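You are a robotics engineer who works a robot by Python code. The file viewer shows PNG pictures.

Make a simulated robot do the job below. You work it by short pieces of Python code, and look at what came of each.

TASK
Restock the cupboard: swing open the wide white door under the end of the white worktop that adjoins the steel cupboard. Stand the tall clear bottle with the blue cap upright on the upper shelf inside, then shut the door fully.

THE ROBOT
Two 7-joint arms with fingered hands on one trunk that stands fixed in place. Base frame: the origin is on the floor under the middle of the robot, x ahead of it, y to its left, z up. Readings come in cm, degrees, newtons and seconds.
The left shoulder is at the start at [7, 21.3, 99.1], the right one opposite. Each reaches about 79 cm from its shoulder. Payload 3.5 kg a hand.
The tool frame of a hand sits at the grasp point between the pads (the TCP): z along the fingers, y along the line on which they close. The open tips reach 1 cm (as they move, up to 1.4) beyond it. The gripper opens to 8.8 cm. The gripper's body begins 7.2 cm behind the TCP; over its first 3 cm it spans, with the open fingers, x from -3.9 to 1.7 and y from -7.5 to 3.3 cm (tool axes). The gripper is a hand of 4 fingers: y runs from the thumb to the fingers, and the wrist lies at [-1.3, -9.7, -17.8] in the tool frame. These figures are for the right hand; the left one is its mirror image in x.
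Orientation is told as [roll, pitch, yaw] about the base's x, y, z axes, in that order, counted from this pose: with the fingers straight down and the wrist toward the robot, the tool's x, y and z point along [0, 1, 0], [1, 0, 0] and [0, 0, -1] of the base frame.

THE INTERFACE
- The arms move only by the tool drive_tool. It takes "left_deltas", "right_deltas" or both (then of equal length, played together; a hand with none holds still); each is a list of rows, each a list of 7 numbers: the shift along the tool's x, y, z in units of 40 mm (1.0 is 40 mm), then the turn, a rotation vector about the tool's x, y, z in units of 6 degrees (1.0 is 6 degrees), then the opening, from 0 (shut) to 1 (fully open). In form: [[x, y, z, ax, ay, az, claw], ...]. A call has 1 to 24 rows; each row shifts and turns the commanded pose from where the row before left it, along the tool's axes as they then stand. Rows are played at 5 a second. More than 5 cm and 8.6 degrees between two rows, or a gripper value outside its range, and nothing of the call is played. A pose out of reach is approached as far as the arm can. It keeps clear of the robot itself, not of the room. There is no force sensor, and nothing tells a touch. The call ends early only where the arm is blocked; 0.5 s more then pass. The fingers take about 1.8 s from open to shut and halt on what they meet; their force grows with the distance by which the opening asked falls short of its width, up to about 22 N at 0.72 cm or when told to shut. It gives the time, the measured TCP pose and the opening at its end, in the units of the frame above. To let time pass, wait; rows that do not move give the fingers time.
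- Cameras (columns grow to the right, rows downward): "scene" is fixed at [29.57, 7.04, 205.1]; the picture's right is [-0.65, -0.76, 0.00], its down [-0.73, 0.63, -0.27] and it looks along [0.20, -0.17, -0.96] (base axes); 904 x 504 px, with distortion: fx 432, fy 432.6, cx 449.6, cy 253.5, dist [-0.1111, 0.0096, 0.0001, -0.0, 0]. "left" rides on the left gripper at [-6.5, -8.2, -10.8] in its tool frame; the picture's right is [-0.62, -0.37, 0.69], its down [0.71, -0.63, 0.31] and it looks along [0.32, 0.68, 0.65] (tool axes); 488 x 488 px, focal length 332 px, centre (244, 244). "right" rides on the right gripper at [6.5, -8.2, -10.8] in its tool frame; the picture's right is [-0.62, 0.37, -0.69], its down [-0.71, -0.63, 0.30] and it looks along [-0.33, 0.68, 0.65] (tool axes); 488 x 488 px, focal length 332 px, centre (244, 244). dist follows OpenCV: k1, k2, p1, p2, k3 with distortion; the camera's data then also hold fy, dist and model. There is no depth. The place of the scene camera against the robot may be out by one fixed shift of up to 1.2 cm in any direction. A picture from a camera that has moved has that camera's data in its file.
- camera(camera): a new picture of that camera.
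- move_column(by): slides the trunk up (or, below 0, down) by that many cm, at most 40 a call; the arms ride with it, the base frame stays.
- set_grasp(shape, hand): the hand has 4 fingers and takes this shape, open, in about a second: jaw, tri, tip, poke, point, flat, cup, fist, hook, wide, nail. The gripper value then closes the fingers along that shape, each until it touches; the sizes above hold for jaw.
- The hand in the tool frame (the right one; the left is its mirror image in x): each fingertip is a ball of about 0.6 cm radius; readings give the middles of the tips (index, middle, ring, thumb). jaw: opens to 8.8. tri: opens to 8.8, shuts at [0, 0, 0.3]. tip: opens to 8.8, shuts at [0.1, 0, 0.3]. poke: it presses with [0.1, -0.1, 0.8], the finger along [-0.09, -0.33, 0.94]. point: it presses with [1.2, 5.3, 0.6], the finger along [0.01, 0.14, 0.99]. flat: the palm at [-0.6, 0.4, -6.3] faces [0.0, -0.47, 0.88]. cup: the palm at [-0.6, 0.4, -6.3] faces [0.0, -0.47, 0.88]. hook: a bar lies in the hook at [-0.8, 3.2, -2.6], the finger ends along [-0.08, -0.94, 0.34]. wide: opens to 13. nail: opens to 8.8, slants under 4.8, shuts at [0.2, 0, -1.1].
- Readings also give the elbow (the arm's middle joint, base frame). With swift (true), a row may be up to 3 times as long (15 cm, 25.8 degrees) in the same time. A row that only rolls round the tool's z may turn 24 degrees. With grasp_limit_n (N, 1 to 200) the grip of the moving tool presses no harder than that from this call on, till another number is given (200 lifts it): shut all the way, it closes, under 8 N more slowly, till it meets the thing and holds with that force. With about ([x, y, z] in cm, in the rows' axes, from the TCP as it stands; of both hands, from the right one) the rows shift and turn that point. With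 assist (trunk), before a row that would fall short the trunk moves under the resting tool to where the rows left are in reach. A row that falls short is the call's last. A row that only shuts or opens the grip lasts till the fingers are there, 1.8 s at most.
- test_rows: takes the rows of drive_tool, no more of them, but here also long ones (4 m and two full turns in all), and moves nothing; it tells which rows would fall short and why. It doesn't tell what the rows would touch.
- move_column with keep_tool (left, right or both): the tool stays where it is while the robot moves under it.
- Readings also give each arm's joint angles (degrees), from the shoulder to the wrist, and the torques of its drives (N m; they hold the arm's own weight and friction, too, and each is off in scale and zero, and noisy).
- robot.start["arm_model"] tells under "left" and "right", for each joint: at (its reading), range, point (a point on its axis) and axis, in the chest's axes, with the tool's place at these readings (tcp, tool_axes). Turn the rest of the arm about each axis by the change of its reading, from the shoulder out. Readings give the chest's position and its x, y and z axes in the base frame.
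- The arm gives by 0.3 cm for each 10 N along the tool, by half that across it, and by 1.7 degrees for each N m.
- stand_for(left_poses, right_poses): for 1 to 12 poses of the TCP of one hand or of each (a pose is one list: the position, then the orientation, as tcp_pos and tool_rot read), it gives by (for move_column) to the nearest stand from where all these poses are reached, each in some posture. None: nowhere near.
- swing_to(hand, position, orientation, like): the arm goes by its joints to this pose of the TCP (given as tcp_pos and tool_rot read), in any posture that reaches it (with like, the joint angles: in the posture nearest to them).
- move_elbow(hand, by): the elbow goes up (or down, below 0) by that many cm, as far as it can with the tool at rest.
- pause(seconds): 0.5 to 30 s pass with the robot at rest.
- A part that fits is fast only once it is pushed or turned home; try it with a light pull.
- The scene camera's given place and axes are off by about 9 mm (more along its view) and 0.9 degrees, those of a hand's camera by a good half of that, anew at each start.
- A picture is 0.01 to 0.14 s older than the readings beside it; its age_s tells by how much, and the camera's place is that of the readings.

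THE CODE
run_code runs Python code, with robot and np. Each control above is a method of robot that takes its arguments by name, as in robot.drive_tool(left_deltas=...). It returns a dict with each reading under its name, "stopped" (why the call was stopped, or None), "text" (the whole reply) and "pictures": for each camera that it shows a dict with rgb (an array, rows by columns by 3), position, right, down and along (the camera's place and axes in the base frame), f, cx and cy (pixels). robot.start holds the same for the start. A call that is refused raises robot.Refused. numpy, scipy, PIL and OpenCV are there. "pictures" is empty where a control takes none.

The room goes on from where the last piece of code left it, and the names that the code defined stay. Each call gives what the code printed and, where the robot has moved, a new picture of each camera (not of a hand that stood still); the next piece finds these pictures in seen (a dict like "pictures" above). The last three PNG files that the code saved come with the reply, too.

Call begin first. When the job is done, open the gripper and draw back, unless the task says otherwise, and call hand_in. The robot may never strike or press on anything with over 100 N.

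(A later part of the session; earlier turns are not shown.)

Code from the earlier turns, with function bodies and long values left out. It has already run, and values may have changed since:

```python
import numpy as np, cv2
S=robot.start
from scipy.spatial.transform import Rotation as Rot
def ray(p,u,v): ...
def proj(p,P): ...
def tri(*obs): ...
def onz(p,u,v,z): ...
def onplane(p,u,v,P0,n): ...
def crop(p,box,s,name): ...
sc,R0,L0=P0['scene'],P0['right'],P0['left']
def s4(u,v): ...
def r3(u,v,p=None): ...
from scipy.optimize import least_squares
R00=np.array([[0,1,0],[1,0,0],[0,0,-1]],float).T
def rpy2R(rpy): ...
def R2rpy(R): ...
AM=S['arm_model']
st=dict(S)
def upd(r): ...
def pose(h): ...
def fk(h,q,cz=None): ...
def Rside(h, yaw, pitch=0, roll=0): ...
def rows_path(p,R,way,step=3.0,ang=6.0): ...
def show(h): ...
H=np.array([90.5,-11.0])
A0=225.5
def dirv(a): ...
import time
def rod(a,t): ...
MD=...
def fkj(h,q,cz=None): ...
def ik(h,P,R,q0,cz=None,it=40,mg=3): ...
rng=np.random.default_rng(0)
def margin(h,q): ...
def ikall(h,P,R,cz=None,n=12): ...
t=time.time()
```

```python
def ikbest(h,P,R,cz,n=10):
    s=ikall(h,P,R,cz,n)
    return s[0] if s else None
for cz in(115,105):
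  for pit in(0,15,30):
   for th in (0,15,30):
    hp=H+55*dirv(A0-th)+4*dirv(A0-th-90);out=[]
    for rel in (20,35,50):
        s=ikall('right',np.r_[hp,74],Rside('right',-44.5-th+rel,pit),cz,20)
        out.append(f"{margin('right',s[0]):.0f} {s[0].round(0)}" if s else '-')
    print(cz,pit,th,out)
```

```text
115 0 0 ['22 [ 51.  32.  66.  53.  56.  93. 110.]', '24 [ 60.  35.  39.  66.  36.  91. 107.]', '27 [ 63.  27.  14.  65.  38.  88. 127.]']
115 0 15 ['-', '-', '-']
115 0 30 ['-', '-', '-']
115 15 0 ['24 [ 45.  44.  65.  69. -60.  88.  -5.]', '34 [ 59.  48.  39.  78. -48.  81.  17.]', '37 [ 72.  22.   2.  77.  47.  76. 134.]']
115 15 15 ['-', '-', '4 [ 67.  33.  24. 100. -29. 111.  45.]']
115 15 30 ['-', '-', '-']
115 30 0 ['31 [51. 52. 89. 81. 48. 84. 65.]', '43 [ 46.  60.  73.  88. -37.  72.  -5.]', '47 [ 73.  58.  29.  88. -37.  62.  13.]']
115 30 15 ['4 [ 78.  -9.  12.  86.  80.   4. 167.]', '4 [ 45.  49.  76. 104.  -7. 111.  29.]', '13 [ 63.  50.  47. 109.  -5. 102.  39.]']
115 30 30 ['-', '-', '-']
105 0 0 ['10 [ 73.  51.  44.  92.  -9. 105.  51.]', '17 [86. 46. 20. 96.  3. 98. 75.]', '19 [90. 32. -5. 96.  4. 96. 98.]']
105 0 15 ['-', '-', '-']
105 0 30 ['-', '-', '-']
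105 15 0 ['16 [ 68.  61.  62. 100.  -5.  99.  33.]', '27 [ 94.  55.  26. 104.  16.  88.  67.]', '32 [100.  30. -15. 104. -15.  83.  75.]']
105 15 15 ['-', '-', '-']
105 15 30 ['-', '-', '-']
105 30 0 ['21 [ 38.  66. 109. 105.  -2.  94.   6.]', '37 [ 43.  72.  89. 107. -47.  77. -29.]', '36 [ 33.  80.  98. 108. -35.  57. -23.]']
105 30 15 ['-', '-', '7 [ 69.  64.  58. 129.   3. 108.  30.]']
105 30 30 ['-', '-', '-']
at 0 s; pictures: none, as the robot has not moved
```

```python
for roll in (0,180):
 for cz in(122,108):
  for pit in((45,60) if roll==0 else (0,30,50)):
   for th in (0,15,30,45,60):
    hp=H+55*dirv(A0-th)+4*dirv(A0-th-90);out=[]
    for rel in ((20,45) if roll==0 else (0,35)):
        s=ikall('right',np.r_[hp,76],Rside('right',-44.5-th+rel,pit,roll),cz,14)
        out.append(f"{margin('right',s[0]):.0f} {s[0].round(0)}" if s else '-')
    print(roll,cz,pit,th,out)
```

```text
0 122 45 0 ['40 [ 43.  49. 102.  72.  43.  75.  44.]', '57 [73. 53. 40. 84. 10. 58. 39.]']
0 122 45 15 ['10 [ 80. -13.  -0.  85.  57.  -5. 158.]', '19 [ 43.  49.  69. 100. -41.  96. -11.]']
0 122 45 30 ['3 [ 73. -20.  22.  67.  81. -20. 158.]', '-']
0 122 45 45 ['-', '-']
0 122 45 60 ['-', '-']
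0 122 60 0 ['32 [83. 21. 17. 68. 52. 13. 97.]', '51 [64. 58. 69. 81. 33. 52. 26.]']
0 122 60 15 ['13 [ 88. -10.  -2.  89.  43. -11. 146.]', '21 [ 87.  -2.   5.  99.  52.  20. 131.]']
0 122 60 30 ['8 [ 84. -15.  21.  80.  65. -26. 155.]', '7 [ 80. -10.  30.  91.  77.   2. 146.]']
0 122 60 45 ['-', '-']
0 122 60 60 ['-', '-']
0 108 45 0 ['18 [ 28.  59. 121. 100. -48.  97. -54.]', '36 [110.  63.  27. 108.  35.  59.  48.]']
0 108 45 15 ['15 [107.  -6.  12. 112.  65.  -3. 157.]', '12 [104.  -2.  11. 125.  72.  28. 156.]']
0 108 45 30 ['4 [102. -17.  33. 100.  80. -28. 167.]', '-']
0 108 45 45 ['-', '-']
0 108 45 60 ['-', '-']
0 108 60 0 ['24 [111.  27.  14.  93.  60.  13.  96.]', '39 [119.  25.  -5. 105.  32.  29.  78.]']
0 108 60 15 ['19 [114.  -4.   7. 112.  51. -11. 140.]', '6 [109.  20.  27. 122.  78.  23. 125.]']
0 108 60 30 ['3 [104.  -3.  41. 103.  81. -26. 155.]', '7 [107.  -8.  38. 119.  77. -10. 153.]']
0 108 60 45 ['-', '-']
0 108 60 60 ['-', '-']
180 122 0 0 ['22 [ 43.  11. -16.  39.  62.  78.  -9.]', '-']
180 122 0 15 ['4 [ 60.  17.  13.  83.  -4. 111. -96.]', '13 [  -8.    1. -127.   64.   71.  -17.   65.]']
180 122 0 30 ['3 [ -9.  -9. 144.  60. -81. -19. 118.]', '5 [ -6.  26. 107.  77. -79.  -7. 129.]']
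180 122 0 45 ['-', '-']
180 122 0 60 ['-', '-']
180 122 30 0 ['36 [ 70.  13. -38.  74. -41.  74. -71.]', '27 [ 35.  21. -67.  30.  57.  84.  35.]']
180 122 30 15 ['24 [ 78.  16.  -5. 103. -30.  91. -92.]', '10 [ 63.  -5. -32.  96.  29. 105. -17.]']
180 122 30 30 ['3 [  62.   19.   35.  103.  -26.  112. -115.]', '11 [ 74.  -3.  -1. 111.  -7. 104. -76.]']
180 122 30 45 ['-', '7 [ -9.   2. 115.  88. -77.  14. 115.]']
180 122 30 60 ['-', '-']
180 122 50 0 ['47 [  79.   57.   20.   75.  -37.   13. -122.]', '23 [ 47.  16. -95.  45. -38.  92. -25.]']
180 122 50 15 ['38 [ 86.  18. -15. 106. -46.  69. -90.]', '25 [  82.   54.    6.   96.  -54.   15. -147.]']
180 122 50 30 ['21 [  66.   33.   41.  115.  -13.   94. -100.]', '10 [ -6.  53. 121. 117. -35.  35. 162.]']
180 122 50 45 ['-', '20 [ 61.  16.  50. 110.   5.  95. -97.]']
180 122 50 60 ['-', '16 [  43.   -7.   75.   75.    4.   99. -112.]']
180 108 0 0 ['15 [ 11.  68. 111.  91. -61.  11. 157.]', '4 [   6.   34. -136.   53.   80.  -20.   87.]']
180 108 0 15 ['3 [162. 144. -38. 114. -68.   9. 107.]', '4 [139. 143.   6. 113.  -8. -17. 124.]']
180 108 0 30 ['-', '7 [-11.  40. 110. 121. -77.   0. 100.]']
180 108 0 45 ['-', '3 [-14.  -3. 114.  99. -81. -13.  82.]']
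180 108 0 60 ['-', '-']
180 108 30 0 ['22 [ 114.   65.   -5.  103.  -48.   29. -150.]', '13 [ 100.   60.  -11.   73.  -71.  -10. -140.]']
180 108 30 15 ['14 [ 95.  46.  33. 130.  69.  95. -46.]', '12 [131. 125.  18. 125.   6.   9. 160.]']
180 108 30 30 ['-', '4 [ 61.  48.  70. 140.  79. 111. -70.]']
180 108 30 45 ['-', '9 [-20.  -8. 121. 122. -75.  11.  75.]']
180 108 30 60 ['-', '-']
180 108 50 0 ['26 [  65.   88.   84.  101.    7.    9. -146.]', '16 [ 117.   77.   18.   80.   -7.  -36. -156.]']
180 108 50 15 ['13 [ 108.   11.  -34.  131.  -70.   63. -104.]', '20 [ 145.   68.  -26.  123.  -27.    9. -152.]']
180 108 50 30 ['5 [  96.   20.   15.  139.  -63.  107. -125.]', '-']
180 108 50 45 ['-', '6 [  54.   29.   79.  134.    8.  109. -124.]']
180 108 50 60 ['-', '-']
at 0 s; pictures: none, as the robot has not moved
```

```python
for h,flip in (('right',0),('right',180),('left',0)):
 for cz in(122,108,96):
   for th in (15,25,40,55,70,85):
    hp=H+52*dirv(A0-th);out=[]
    for lean in (0,30):
        # lean: fingers tilt toward the hinge
        ax=np.r_[dirv(-44.5-th),0]
        R=Rot.from_rotvec(-ax*np.radians(lean)).as_matrix()@rpy2R([0,0,-44.5-th+flip])
        if R[:2,2]@dirv(A0-th)>0: R=Rot.from_rotvec(ax*np.radians(lean)).as_matrix()@rpy2R([0,0,-44.5-th+flip])
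        s=ikall(h,np.r_[hp,83],R,cz,14)
        out.append(f"{margin(h,s[0]):.0f} {s[0].round(0)}" if s else '-')
    print(h,flip,cz,th,out)
```

```text
right 0 122 15 ['40 [109.  21.  11. 104.  43.  23.  46.]', '31 [ 86.  72.  45. 113.   6.  54. -11.]']
right 0 122 25 ['26 [107.   3.  15. 112.  51.  14.  78.]', '20 [ 34.  65.  97. 124.  -9.  83. -31.]']
right 0 122 40 ['11 [ 99.  -7.  38. 102.  73.  -5.  97.]', '-']
right 0 122 55 ['-', '-']
right 0 122 70 ['-', '-']
right 0 122 85 ['-', '-']
right 0 108 15 ['25 [137.  16.   2. 119.  40.  10.  45.]', '16 [ 57.  82. 117. 128.  66.  49.  13.]']
right 0 108 25 ['18 [132.  14.  26. 126.  63.   3.  70.]', '-']
right 0 108 40 ['16 [129.  -7.  41. 118.  66. -23.  98.]', '4 [122. -12.  48. 135.  80.   2. 140.]']
right 0 108 55 ['-', '-']
right 0 108 70 ['-', '-']
right 0 108 85 ['-', '-']
right 0 96 15 ['16 [154.  31.  19. 118.  65.  -2.  30.]', '6 [164.  14. -23. 134.   5.  20.  41.]']
right 0 96 25 ['16 [154.  15.  27. 127.  65. -15.  58.]', '-']
right 0 96 40 ['5 [144.   1.  51. 118.  79. -37.  83.]', '4 [149.  -2.  57. 140.  75. -16. 125.]']
right 0 96 55 ['-', '-']
right 0 96 70 ['-', '-']
right 0 96 85 ['-', '-']
right 180 122 15 ['43 [  91.   35.    5.   50.  -32.  -72. -125.]', '29 [  92.   48.    5.   61.  -47.  -55. -143.]']
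right 180 122 25 ['10 [ 95.  13. -33.  71. -74. -30. -95.]', '4 [ 43.  72. 113.  94.  45. -26. 168.]']
right 180 122 40 ['38 [ 109.   15.   -3.  104.  -34.  -16. -104.]', '20 [ 101.   47.   17.  120.  -20.    9. -152.]']
right 180 122 55 ['35 [  57.   37.   99.  105.   49.   14. -119.]', '23 [  88.   24.   38.  121.  -10.   45. -127.]']
right 180 122 70 ['34 [ 72.  11.  79.  89.  36.  21. -92.]', '30 [  66.    7.   77.   97.   30.   59. -110.]']
right 180 122 85 ['3 [ 70. -20.  81.  41.  37.  15. -87.]', '-']
right 180 108 15 ['13 [110.  36.  27.  55.  71. -77. 157.]', '30 [ 128.   47.  -13.   81.  -41.  -60. -142.]']
right 180 108 25 ['37 [ 133.   38.    2.   97.   -0.  -57. -132.]', '28 [ 140.   38.  -22.  111.  -36.  -35. -144.]']
right 180 108 40 ['26 [135.  12.  -9. 118. -37. -26. -97.]', '8 [ 133.   10.  -22.  136.  -55.    6. -132.]']
right 180 108 55 ['24 [ 90.  40.  86. 120.  49.   1. -91.]', '8 [ 69.  37. 106. 136.  67.  42. -99.]']
right 180 108 70 ['25 [117.   2.  51. 104.  17.   4. -52.]', '21 [101.  -2.  74. 109.  60.  40. -58.]']
right 180 108 85 ['6 [ 76. -17. 112.  53.  61.  33. -92.]', '-']
right 180 96 15 ['23 [132.  38.  -4.  65. -51. -92. -96.]', '20 [ 150.   46.  -17.   85.  -37.  -72. -133.]']
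right 180 96 25 ['6 [ 130.   53.   52.   88.   78.  -59. -166.]', '18 [ 150.   20.  -40.  110.  -66.  -41. -122.]']
right 180 96 40 ['25 [ 145.   50.   38.  119.   30.  -42. -104.]', '5 [ 155.   -7.  -35.  139.  -68.  -11. -114.]']
right 180 96 55 ['22 [135.  33.  54. 122.  24. -19. -71.]', '4 [ 97.  34. 110. 140.  77.  18. -75.]']
right 180 96 70 ['32 [127.   9.  66. 104.  32. -10. -50.]', '22 [126.  -1.  77. 112.  59.  18. -50.]']
right 180 96 85 ['6 [109. -17.  85.  57.  57.  -4. -60.]', '-']
left 0 122 15 ['-', '-']
left 0 122 25 ['-', '-']
left 0 122 40 ['26 [  64.    3.   90.   81.   46.   16. -112.]', '26 [  64.    3.   76.   97.   23.   49. -127.]']
left 0 122 55 ['45 [  81.   22.   67.   95.   32.   -7. -118.]', '31 [  98.    8.   27.  113.  -19.   28. -124.]']
left 0 122 70 ['31 [  90.   30.   54.   86.   31.  -33. -141.]', '34 [ 104.   16.    3.  104.  -39.   -4. -138.]']
left 0 122 85 ['28 [  92.   19.   22.   53.    3.  -69. -144.]', '35 [  94.   27.    5.   66.  -47.  -44. -137.]']
left 0 108 15 ['-', '-']
left 0 108 25 ['-', '-']
left 0 108 40 ['27 [ 92.   4.  84.  95.  48.   3. -84.]', '22 [ 81.  -0.  92. 108.  62.  44. -91.]']
left 0 108 55 ['36 [ 100.   26.   72.  108.   38.  -15. -101.]', '16 [  73.   34.  100.  128.   53.   27. -122.]']
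left 0 108 70 ['44 [ 114.   33.   48.  100.   30.  -42. -127.]', '24 [ 116.   51.   44.  120.   15.  -14. -145.]']
left 0 108 85 ['41 [ 113.   18.    4.   65.  -42.  -73. -104.]', '17 [ 121.   41.   20.   88.   -5.  -54. -155.]']
left 0 96 15 ['-', '-']
left 0 96 25 ['-', '-']
left 0 96 40 ['27 [108.   4.  91.  95.  53. -10. -74.]', '22 [112.  -1.  91. 111.  62.  21. -71.]']
left 0 96 55 ['35 [118.  27.  75. 109.  39. -29. -90.]', '12 [155.   6.  28. 132. -16.   5. -87.]']
left 0 96 70 ['32 [ 121.   37.   66.   98.   52.  -51. -128.]', '22 [ 130.   55.   55.  122.   29.  -26. -133.]']
left 0 96 85 ['29 [ 128.   23.   13.   69.  -29.  -86. -106.]', '32 [ 138.   31.   -0.   87.  -42.  -60. -123.]']
at 0 s; pictures: none, as the robot has not moved
```

```python
def test(h,way,step=3.0,ang=6.0):
    p,R=pose(h)
    rows=rows_path(p,R,way,step,ang)
    if len(rows)>24: rows=rows_path(p,R,way,max(step,10),max(ang,20))
    print(robot.test_rows(**{h+'_deltas':rows})['text'])
def go(h,way,step=3.0,ang=6.0,**kw):
    p,R=pose(h)
    rows=rows_path(p,R,way,step,ang)
    for i in range(0,len(rows),24):
        r=upd(robot.drive_tool(**{h+'_deltas':rows[i:i+24]},**kw))
        if r['stopped']: print('STOPPED',r['stopped']);break
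    show(h);return r
r=upd(robot.move_column(by=16,keep_tool='right'));print(r['text'])
Rv=Rside('right',-10,30)
test('right',[([36,-36,104],rpy2R([0,0,0]),1),([34,-38,84],Rv,1)])
```

```text
clock: 2.8
left_tcp_pos: [53.75, 1.8, 134.0]
left_tool_rot: [0.1, 0.0, 0.0]
left_grip_width: 8.75
left_shape: jaw
left_fingertips: [[-0.53, 4.96, 0.19], [0.92, 5.02, 0.35], [2.32, 5.02, -0.11], [-0.05, -5.07, 0.07]]
left_joint angles: [156.2, -17.7, 24.6, 40.1, 49.5, -72.5, -21.0]
left_joint torques: [10.79, 8.52, -0.82, -4.54, -0.14, 0.36, 0.22]
left_elbow: [20.55, 11.24, 138.99]
right_tcp_pos: [41.35, -39.79, 115.3]
right_tool_rot: [0.1, 0.2, 0.0]
right_grip_width: 8.76
right_shape: jaw
right_fingertips: [[0.54, 4.89, 0.27], [-0.89, 5.0, 0.27], [-2.29, 5.02, -0.04], [-0.05, -5.05, 0.07]]
right_joint angles: [156.1, -9.3, -71.7, 111.5, -67.1, -21.9, -11.9]
right_joint torques: [6.28, -2.38, -3.94, -4.23, -0.2, 0.5, 0.16]
right_elbow: [20.0, -19.01, 141.98]
trunk travel left (down, up): [-71.4, 12.6]
chest position: [0.19, -0.18, 114.83]
chest axes: [[1.0, 0.0, -0.0026], [0.0, 1.0, 0.0012], [0.0026, -0.0012, 1.0]]
right hand would fall short: row 8, 9, 10, 11, 12, 13, 14, 15, 16, 17, 18, 19, 20, 21, 22, 23 (row 8: joint 4 at its end (1 is at the shoulder); short by 1.1 cm and 6.0 degrees; another posture of the arm reaches the last pose; with assist the robot looks for a place from which the rows are in reach)
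right fingertips at the last pose, as now bent (base frame): [[33.6, -42.9, 84.5], [33.0, -42.9, 83.2], [32.0, -42.7, 82.2], [35.0, -33.1, 84.1]]
at 3 s; pictures: scene, left
```

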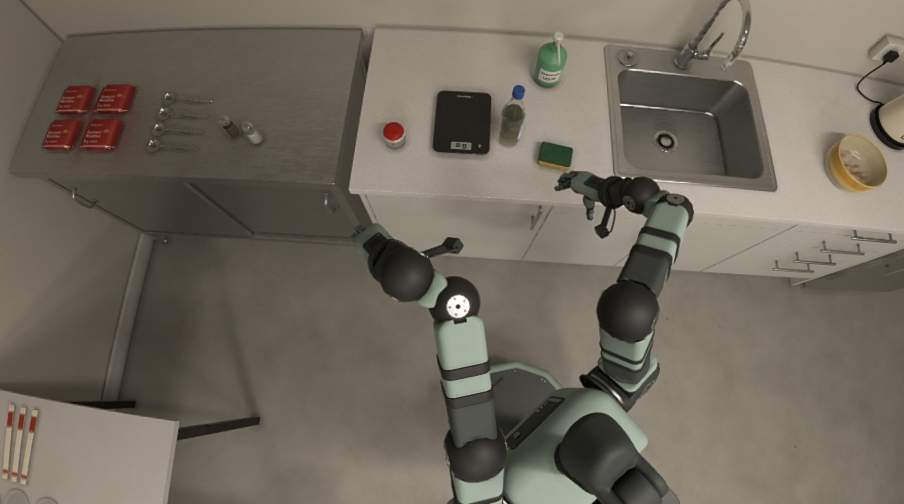

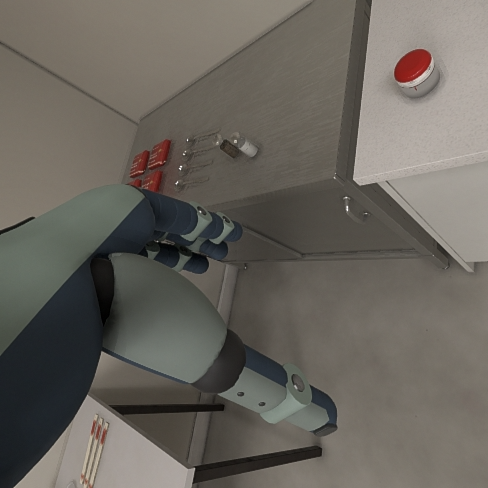

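```python
L1=seen['left']
def nd(p): return 0.713*p[0]-0.70*p[1]
def preview(h,q1,n=8):
    q0=np.array(st[h+'_joint angles'])
    for s in np.linspace(0,1,n+1):
        p,R,pts,_=fkj(h,q0+(q1-q0)*s);print(p.round(0),'n',round(nd(p)),'elb',pts[3].round(0),'wr',pts[5].round(0))
Pt=np.array([34,-44,96.]);Rt=Rside('right',-5,50)
s=ikall('right',Pt,Rt,None,30)
for q in s[:8]:print(q.round(0),margin('right',q))
s=ikall('right',[36,-44,80],Rv,None,30)
for q in s[:8]:print(q.round(0),margin('right',q))
```

```text
[ 93.  62.  16. 124.  11.  97.  60.] 17.818566600609913
[ 92.  64.  20. 124.  16.  97.  62.] 17.704732571186653
[ 96.  51.   1. 124. -19.  97.  47.] 17.6088253217808
[ 90.  65.  24. 124.  21.  97.  64.] 17.583787511558924
[ 92.  40.  -9. 123. -47.  99.  36.] 15.948117589395963
[ 66.  72.  58. 123.  48.  99.  75.] 15.86536373528655
[ 66.  73.  59. 123.  48.  99.  75.] 15.806837532921634
[ 89.  33. -15. 122. -64. 101.  29.] 13.985118063028992
at 3 s; pictures: none, as the robot has not moved
```

```python
Pt=np.array([38,-46,108.]);Rt=Rside('right',-5,55)
s=ikall('right',Pt,Rt,None,30)
for q in s[:8]:print(q.round(0),margin('right',q))
q1,e=ik('right',Pt,Rt,[110,55,10,120,0,80,50]);print(q1,e)
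preview('right',q1)
q=q1
for P,pit in(([38,-45,98],55),([38,-45,88],50),([40,-45,80],45),([44,-46,77],45),([49,-46.4,74],45)):
    q,e=ik('right',np.array(P,float),Rside('right',-5,pit),q);print(P,q.round(0),round(e,2))
```

```text
[164. -12. -42. 139.  -0.   9.  75.] 4.716540653148286
[165. -11. -41. 139.   2.   9.  75.] 4.716203514319631
[162. -14. -45. 139.  -4.   9.  76.] 4.7114563790403565
[167.  -9. -39. 139.   5.   9.  75.] 3.4269494343704707
[155. -20. -54. 139. -15.  10.  76.] 3.0
[ 55.02 113.29 144.   139.99  81.    25.41  44.55] 6.393401723588603
[ 41. -40. 116.] n 57 elb [ 20. -19. 142.] wr [ 31. -41. 133.]
[ 43. -33.  97.] n 53 elb [ 26. -26. 137.] wr [ 38. -40. 116.]
[ 39. -22.  86.] n 43 elb [ 29. -33. 131.] wr [ 37. -33. 103.]
[ 36. -12.  83.] n 34 elb [ 29. -39. 124.] wr [ 35. -26.  98.]
[36. -7. 86.] n 31 elb [ 26. -43. 118.] wr [ 34. -23.  98.]
[ 40. -10.  89.] n 35 elb [ 21. -47. 114.] wr [ 34. -25. 101.]
[ 43. -20.  92.] n 45 elb [ 14. -50. 114.] wr [ 32. -31. 106.]
[ 42. -35.  96.] n 54 elb [  6. -51. 117.] wr [ 28. -37. 111.]
[ 36. -49. 106.] n 60 elb [  0. -49. 123.] wr [ 23. -41. 119.]
[38, -45, 98] [ 36. 105. 144. 141.  81.  41.  56.] 4.32
[38, -45, 88] [ 17.  88. 144. 133.  81.  66.  62.] 2.0
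[40, -45, 80] [ 70.  78.  69. 121.  47.  79.  49.] 0.03
[44, -46, 77] [ 78.  70.  56. 109.  33.  73.  43.] 0.03
[49, -46.4, 74] [74. 60. 57. 94. 31. 66. 44.] 0.01
at 3 s; pictures: none, as the robot has not moved
```

```python
test('right',[([38,-34,105],rpy2R([0,0,0]),1),([38,-34,82],rpy2R([0,0,0]),1)])
test('right',[([38,-34,105],rpy2R([0,0,0]),1),([38,-34,82],rpy2R([0,0,0]),1),([38,-42,80],Rside('right',-5,55),1)])
print(R2rpy(Rside('right',-5,55)),R2rpy(Rside('right',-5,90)))
```

```text
every row is in reach
right fingertips at the last pose, as now bent (base frame): [[42.9, -33.5, 81.9], [43.0, -34.9, 81.8], [43.0, -36.3, 82.2], [33.0, -34.0, 82.0]]
every row is in reach
right fingertips at the last pose, as now bent (base frame): [[38.1, -46.9, 80.3], [37.0, -46.9, 79.4], [35.7, -46.8, 78.8], [38.5, -37.0, 80.1]]
[ 35.   0. -95.] [  0.   0. -95.]
at 3 s; pictures: scene
```

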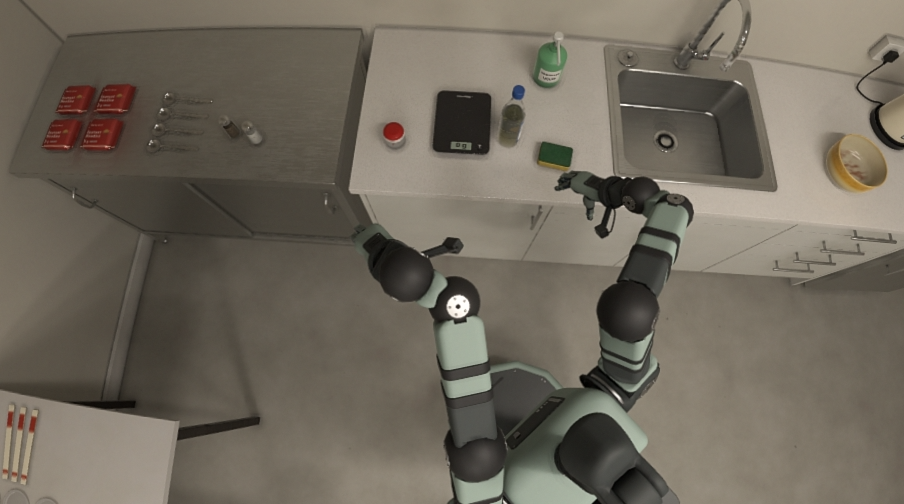

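```python
def cam(c): return robot.camera(camera=c)['pictures'][c]
go('right',[([38,-34,105],rpy2R([0,0,0]),1)]);R1=cam('right')
go('right',[([38,-34,82],rpy2R([0,0,0]),1)]);R2=cam('right')
crop(R1,(0,0,488,488),3,'a.png');crop(R2,(0,0,488,488),3,'b.png')
```

```text
right [ 38.07 -34.08 105.33] rpy [-0.2, -0.2, 0.0] z [ 0. -0. -1.] x [ 0.  1. -0.] w 8.76 q [149.7, -16.4, -68.7, 137.6, -64.4, -3.9, -28.3] elb [22.53, -15.57, 139.59] chest 115.18 tq [6.31, -1.55, -4.2, -2.83, -0.42, 0.63, 0.16]
right [ 37.99 -33.8   81.71] rpy [0.1, 0.0, 0.0] z [ 0.  0. -1.] x [0. 1. 0.] w 8.76 q [112.1, 7.2, -42.7, 130.3, -62.1, 39.9, -43.7] elb [34.64, -26.88, 124.17] chest 115.13 tq [8.54, -1.77, -4.06, 0.2, -0.47, 0.33, 0.15]
at 7 s; pictures: scene, right, a.png, b.png
```

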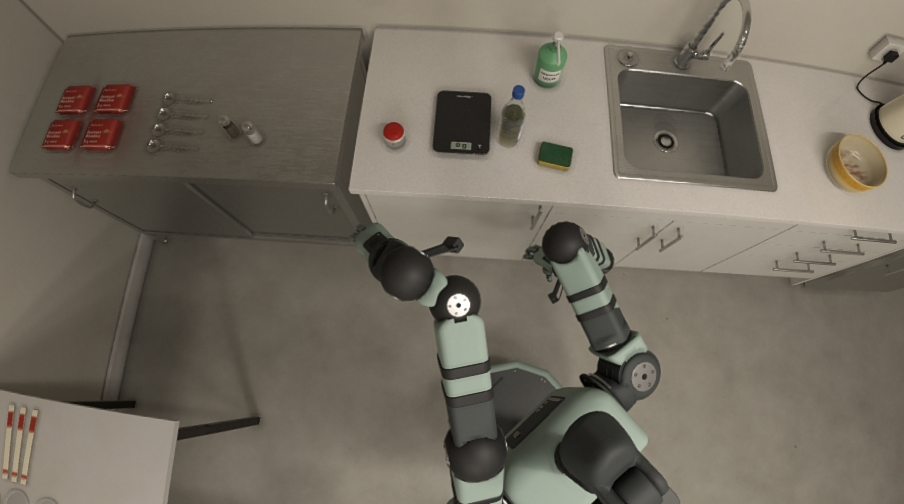

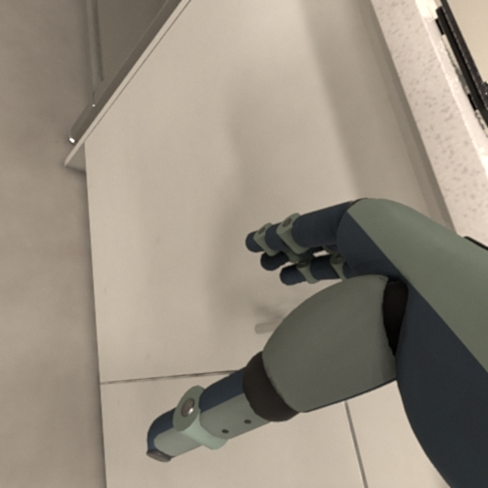

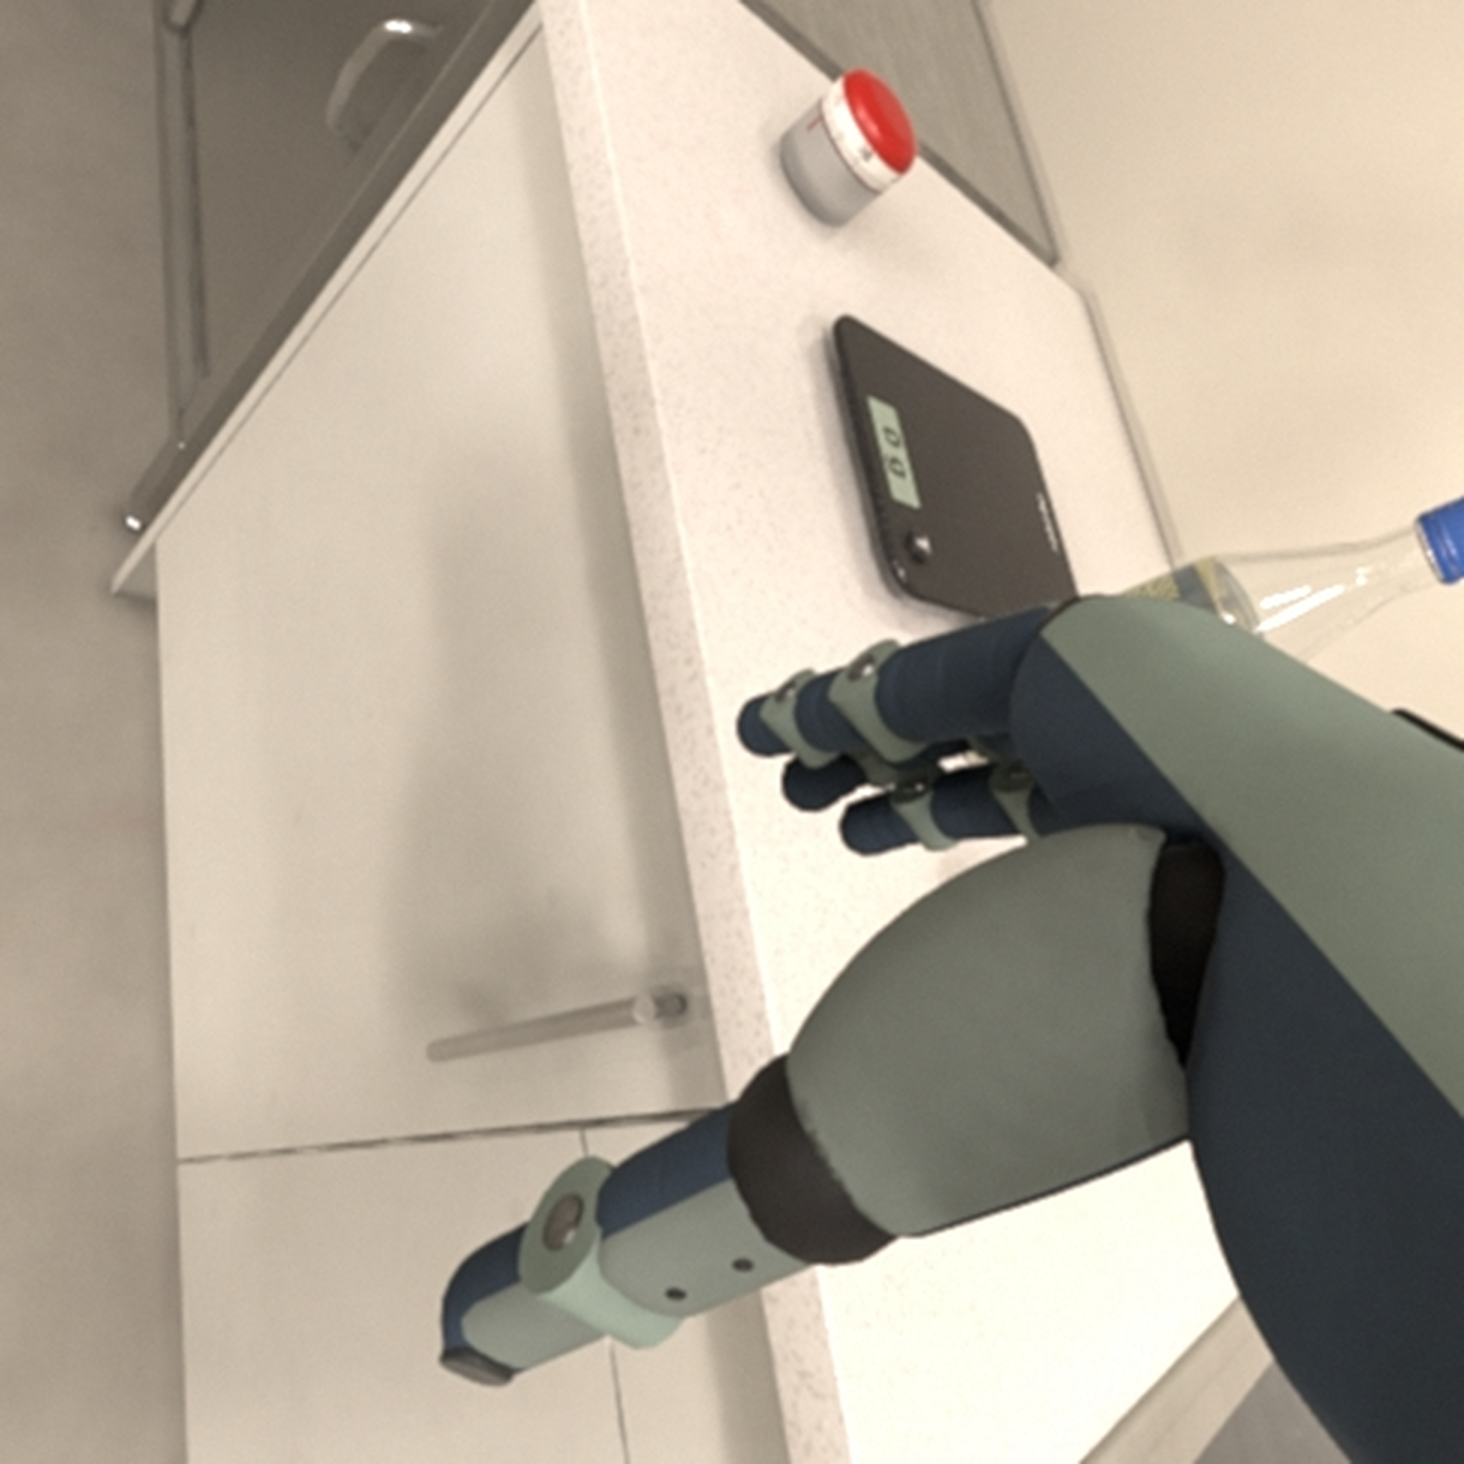

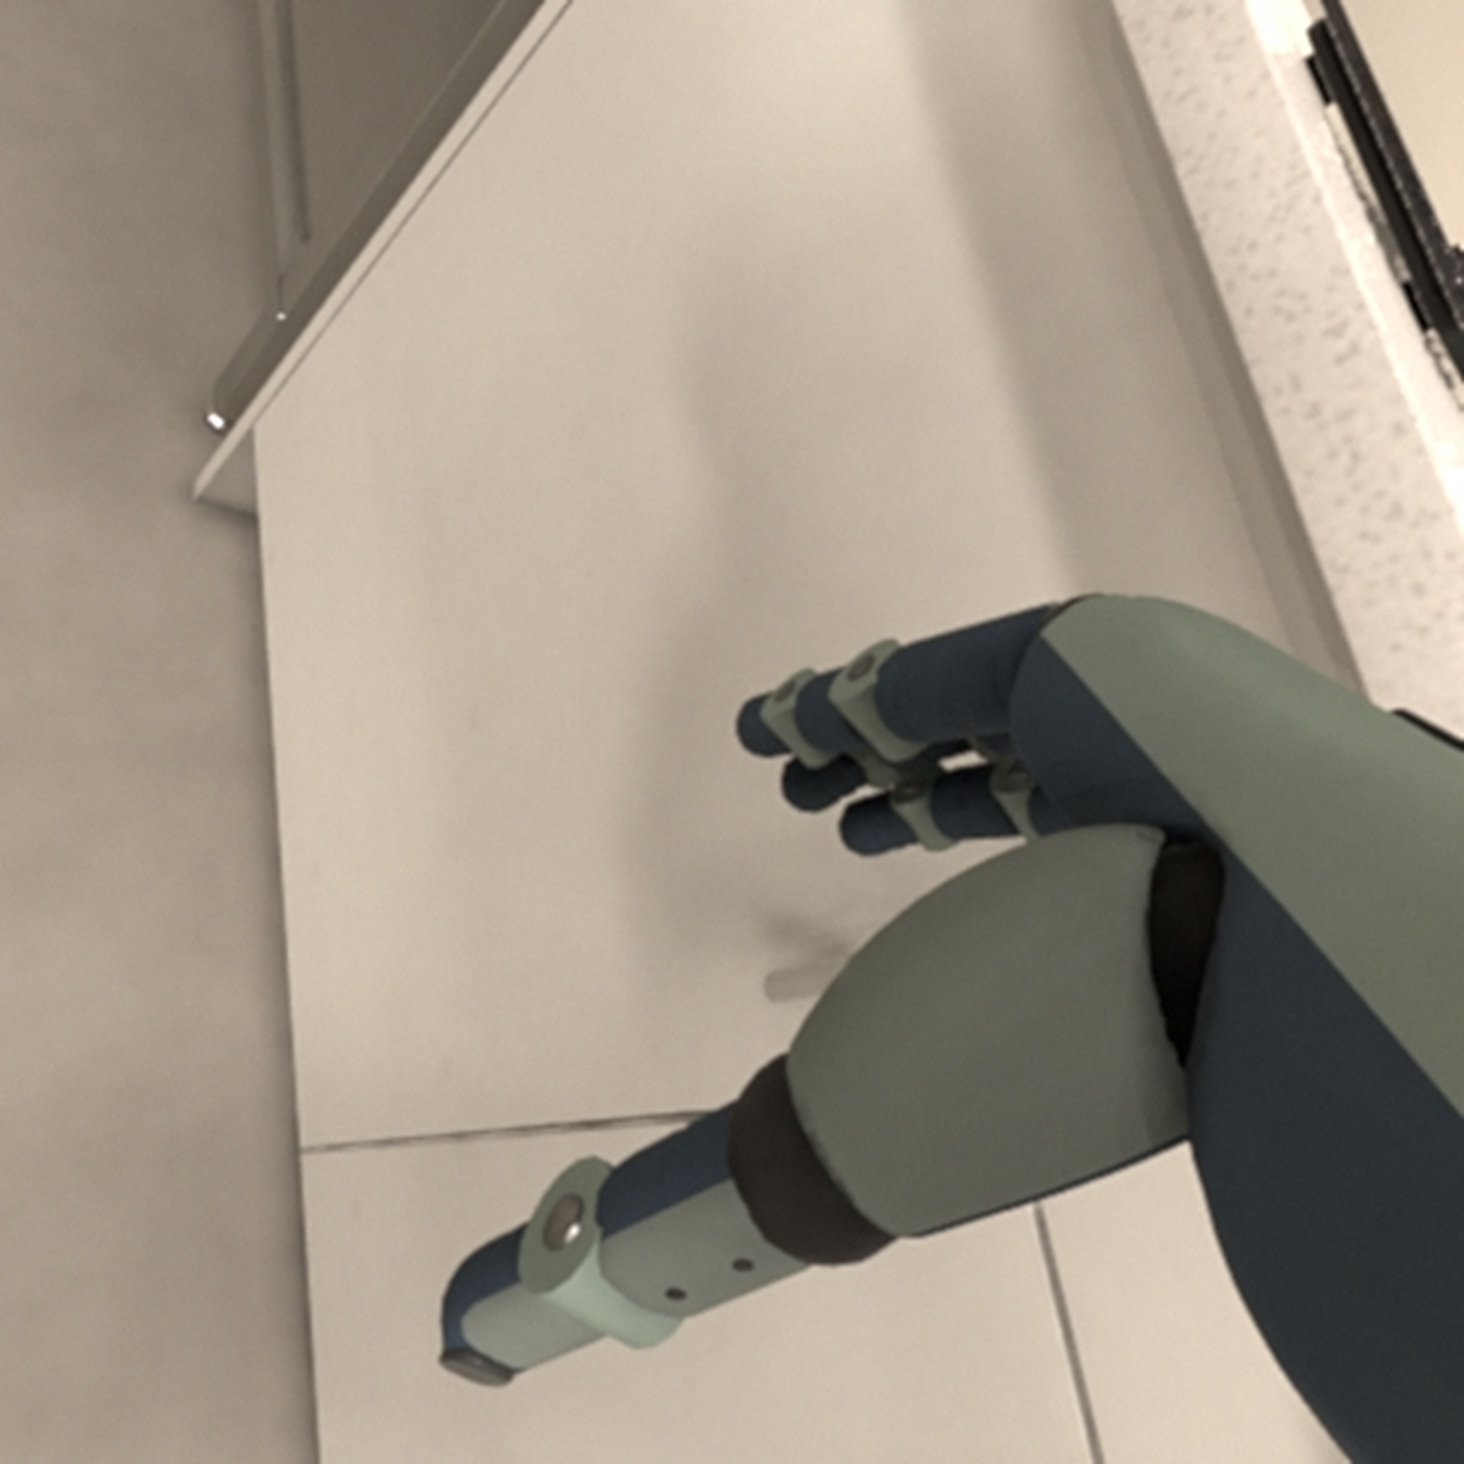

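```python
print('h bottom',tri(r3(232,1058),r3(433,1052,R1),r3(772,988,R2)))
print('h top',tri(r3(378,1020),r3(643,1008,R1)))
print('door BR',tri(r3(70,1161),r3(180,1161,R1),r3(302,1150,R2)))
print('door BL',tri(r3(65,560),r3(156,540,R1),r3(253,425,R2)))
print('foot',tri(r3(32,603),r3(111,589,R1),r3(194,494,R2)))
print('drawer gap',tri(r3(363,1130),r3(582,1127,R1)))
print('tare',tri(r3(697,572),r3(922,546,R1)))
print('timer',tri(r3(675,165),r3(880,122,R1)))
print('cap bottom',tri(r3(1105,575),r3(1432,552,R1)))
go('right',[([37,-38,80],Rside('right',-5,60),1)]);R3=cam('right');crop(R3,(0,0,488,488),3,'a.png')
```

```text
h bottom (array([ 48.61, -46.16,  67.59]), [0.12, 0.08, 0.04])
h top (array([ 49.  , -46.41,  83.74]), [0.11, 0.11])
door BR (array([ 47.6 , -51.98,  17.71]), [0.2, 0.14, 0.06])
door BL (array([ 89.07, -10.7 ,  16.72]), [0.28, 0.32, 0.04])
foot (array([90.35, -9.67,  1.07]), [0.09, 0.28, 0.2])
drawer gap (array([ 48.1 , -52.4 ,  73.62]), [0.11, 0.11])
tare (array([ 74.29, -43.22,  92.41]), [0.0, 0.0])
timer (array([ 92.37, -26.3 ,  95.85]), [0.06, 0.06])
cap bottom (array([ 70.36, -51.44, 111.89]), [0.22, 0.22])
right [ 37.09 -37.95  80.17] rpy [30.0, 0.0, -95.2] z [ 0.5  -0.05 -0.87] x [ 0.86 -0.08  0.5 ] w 8.76 q [105.7, 9.0, 6.0, 129.8, 61.0, 39.1, 130.8] elb [36.15, -25.49, 120.69] chest 115.07 tq [8.39, -0.58, -1.3, 1.32, 1.25, 0.24, 0.09]
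at 11 s; pictures: scene, right, a.png
```

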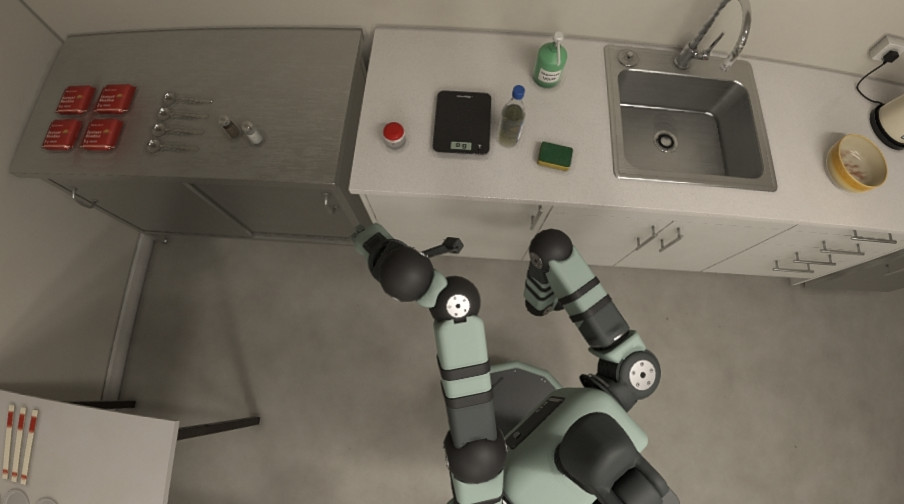

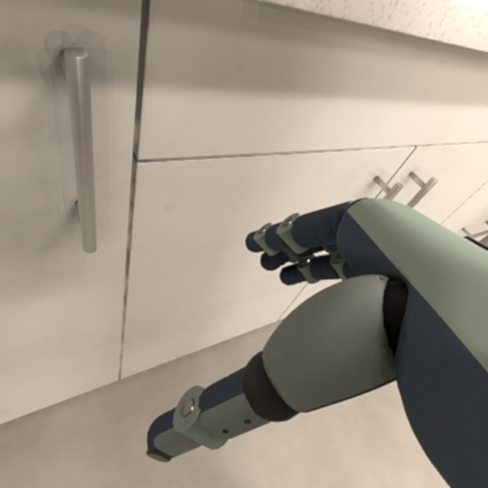

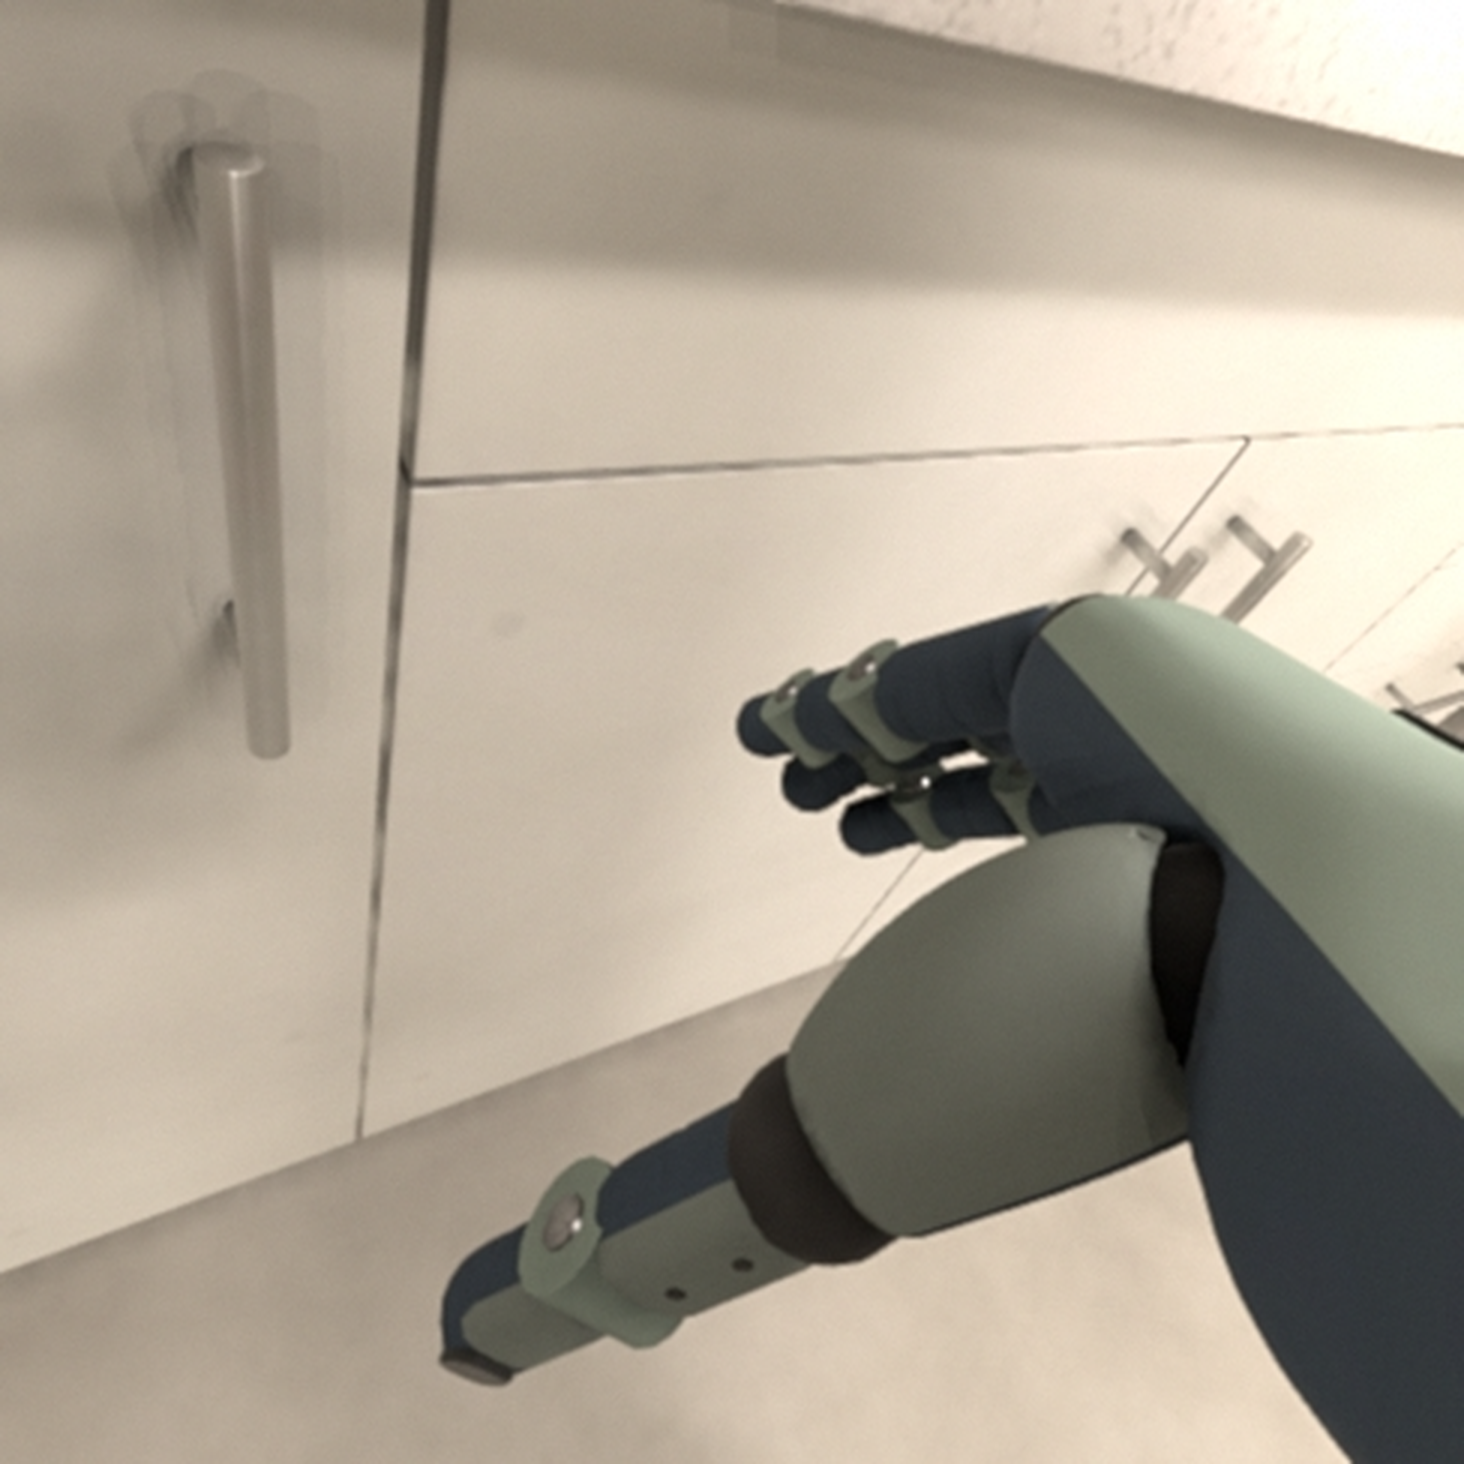

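```python
def corr(p,x):
    A=np.c_[p['right'],p['down'],p['along']];q=dict(p)
    B=A@Rot.from_rotvec(np.radians(x[:3])).as_matrix()
    q['position']=np.array(p['position'])+A@x[3:6];q['right'],q['down'],q['along']=B.T
    return q
OB={'hb':[r3(232,1058),r3(433,1052,R1),r3(772,988,R2),r3(269,745,R3)],
'ht':[r3(378,1020),r3(643,1008,R1),r3(232,160,R3)],
'BR':[r3(70,1161),r3(180,1161,R1),r3(302,1150,R2),r3(360,1139,R3)],
'BL':[r3(65,560),r3(156,540,R1),r3(253,425,R2)],
'foot':[r3(32,603),r3(111,589,R1),r3(194,494,R2)],
'gap':[r3(363,1130),r3(582,1127,R1),r3(409,484,R3)],
'tare':[r3(697,572),r3(922,546,R1)]}
p_,R_=pose('right');tips=[p_+R_@np.array(t) for t in st['right_fingertips']]
tipuv=[(765,727),(810,783),(868,827),(478,1345)]
print([proj(R3,t)*3+1 for t in tips])
FIX=[(R3,t,np.array(uv)/3-.33) for t,uv in zip(tips,tipuv)]
def BA():
    keys=list(OB);X0=np.concatenate([tri(*OB[k])[0] for k in keys])
    def f(v):
        x=v[:6];X=v[6:].reshape(-1,3);r=[x[:3]/0.4,x[3:]/0.35]
        for k,P in zip(keys,X):
            for p,u,w in OB[k]: r.append((proj(corr(p,x),P)-[u,w])/1.0)
        for p,t,uv in FIX: r.append((proj(corr(p,x),t)-uv)/2.5)
        return np.concatenate(r)
    s=least_squares(f,np.r_[np.zeros(6),X0]);print('cal',s.x[:6],'rms',np.sqrt(np.mean(s.fun**2)))
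    return s.x[:6],dict(zip(keys,s.x[6:].reshape(-1,3)))
CAL,PT=BA()
for k in PT:print(k,PT[k],tri(*OB[k]))
```

```text
[array([779.72, 704.43]), array([827.91, 756.38]), array([884.02, 803.39]), array([ 527.41, 1269.92])]
cal [ 0.25  0.16 -0.05  0.29 -0.36  0.45] rms 0.6461040667985166
hb [ 49.58 -46.28  67.62] (array([ 49.07, -46.18,  67.22]), [0.46, 0.26, 0.27, 0.95])
ht [ 49.7  -46.51  83.89] (array([ 49.32, -46.29,  83.69]), [0.44, 0.21, 0.65])
BR [ 48.92 -52.21  16.84] (array([ 48.6 , -52.62,  13.99]), [0.68, 0.29, 0.55, 1.29])
BL [ 90.53 -10.54  16.28] (array([ 89.07, -10.7 ,  16.72]), [0.28, 0.32, 0.04])
foot [91.78 -9.56  0.71] (array([90.35, -9.67,  1.07]), [0.09, 0.28, 0.2])
gap [ 49.05 -52.54  73.55] (array([ 48.75, -52.65,  72.86]), [0.52, 0.27, 0.77])
tare [ 75.11 -43.2   92.62] (array([ 74.29, -43.22,  92.41]), [0.0, 0.0])
at 11 s; pictures: none, as the robot has not moved
```

```python
H=np.array([90.9,-10.9]);A0=225.3
N=np.r_[dirv(A0+90),0];RT=np.r_[dirv(A0),0]
HB=np.array([49.6,-46.4,75.0])
def rotH(P,th):
    P=np.array(P,float);Rz=Rot.from_euler('z',-th,degrees=True).as_matrix()
    return np.r_[H,0]+Rz@(P-np.r_[H,0])
Rg=Rside('right',-12,42)
fw=np.r_[dirv(-12),0]
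pre=HB-5*fw;G=HB+0.8*fw
arc=[(rotH(G,t),Rside('right',-12-t*0.2,42+t*0.4),0) for t in (4,8,12,16,20)]
test('right',[(pre,Rg,.55),(G,Rg,.55)]+arc)
go('right',[(pre,Rg,.55)]);R4=cam('right');crop(R4,(0,0,488,488),3,'a.png')
```

```text
every row is in reach
right fingertips at the last pose, as now bent (base frame): [[39.6, -35.4, 75.1], [38.6, -35.3, 74.1], [37.4, -34.9, 73.4], [41.8, -25.8, 74.8]]
right [ 44.49 -45.21  74.9 ] rpy [47.9, 0.0, -101.9] z [ 0.73 -0.15 -0.67] x [ 0.66 -0.14  0.74] w 4.81 q [90.4, 14.0, 2.0, 100.9, 56.6, 44.3, 133.2] elb [35.58, -28.49, 112.46] chest 115.07 tq [9.64, -0.53, -1.77, 0.13, 1.43, 0.33, 0.05]
at 12 s; pictures: scene, right, a.png
```

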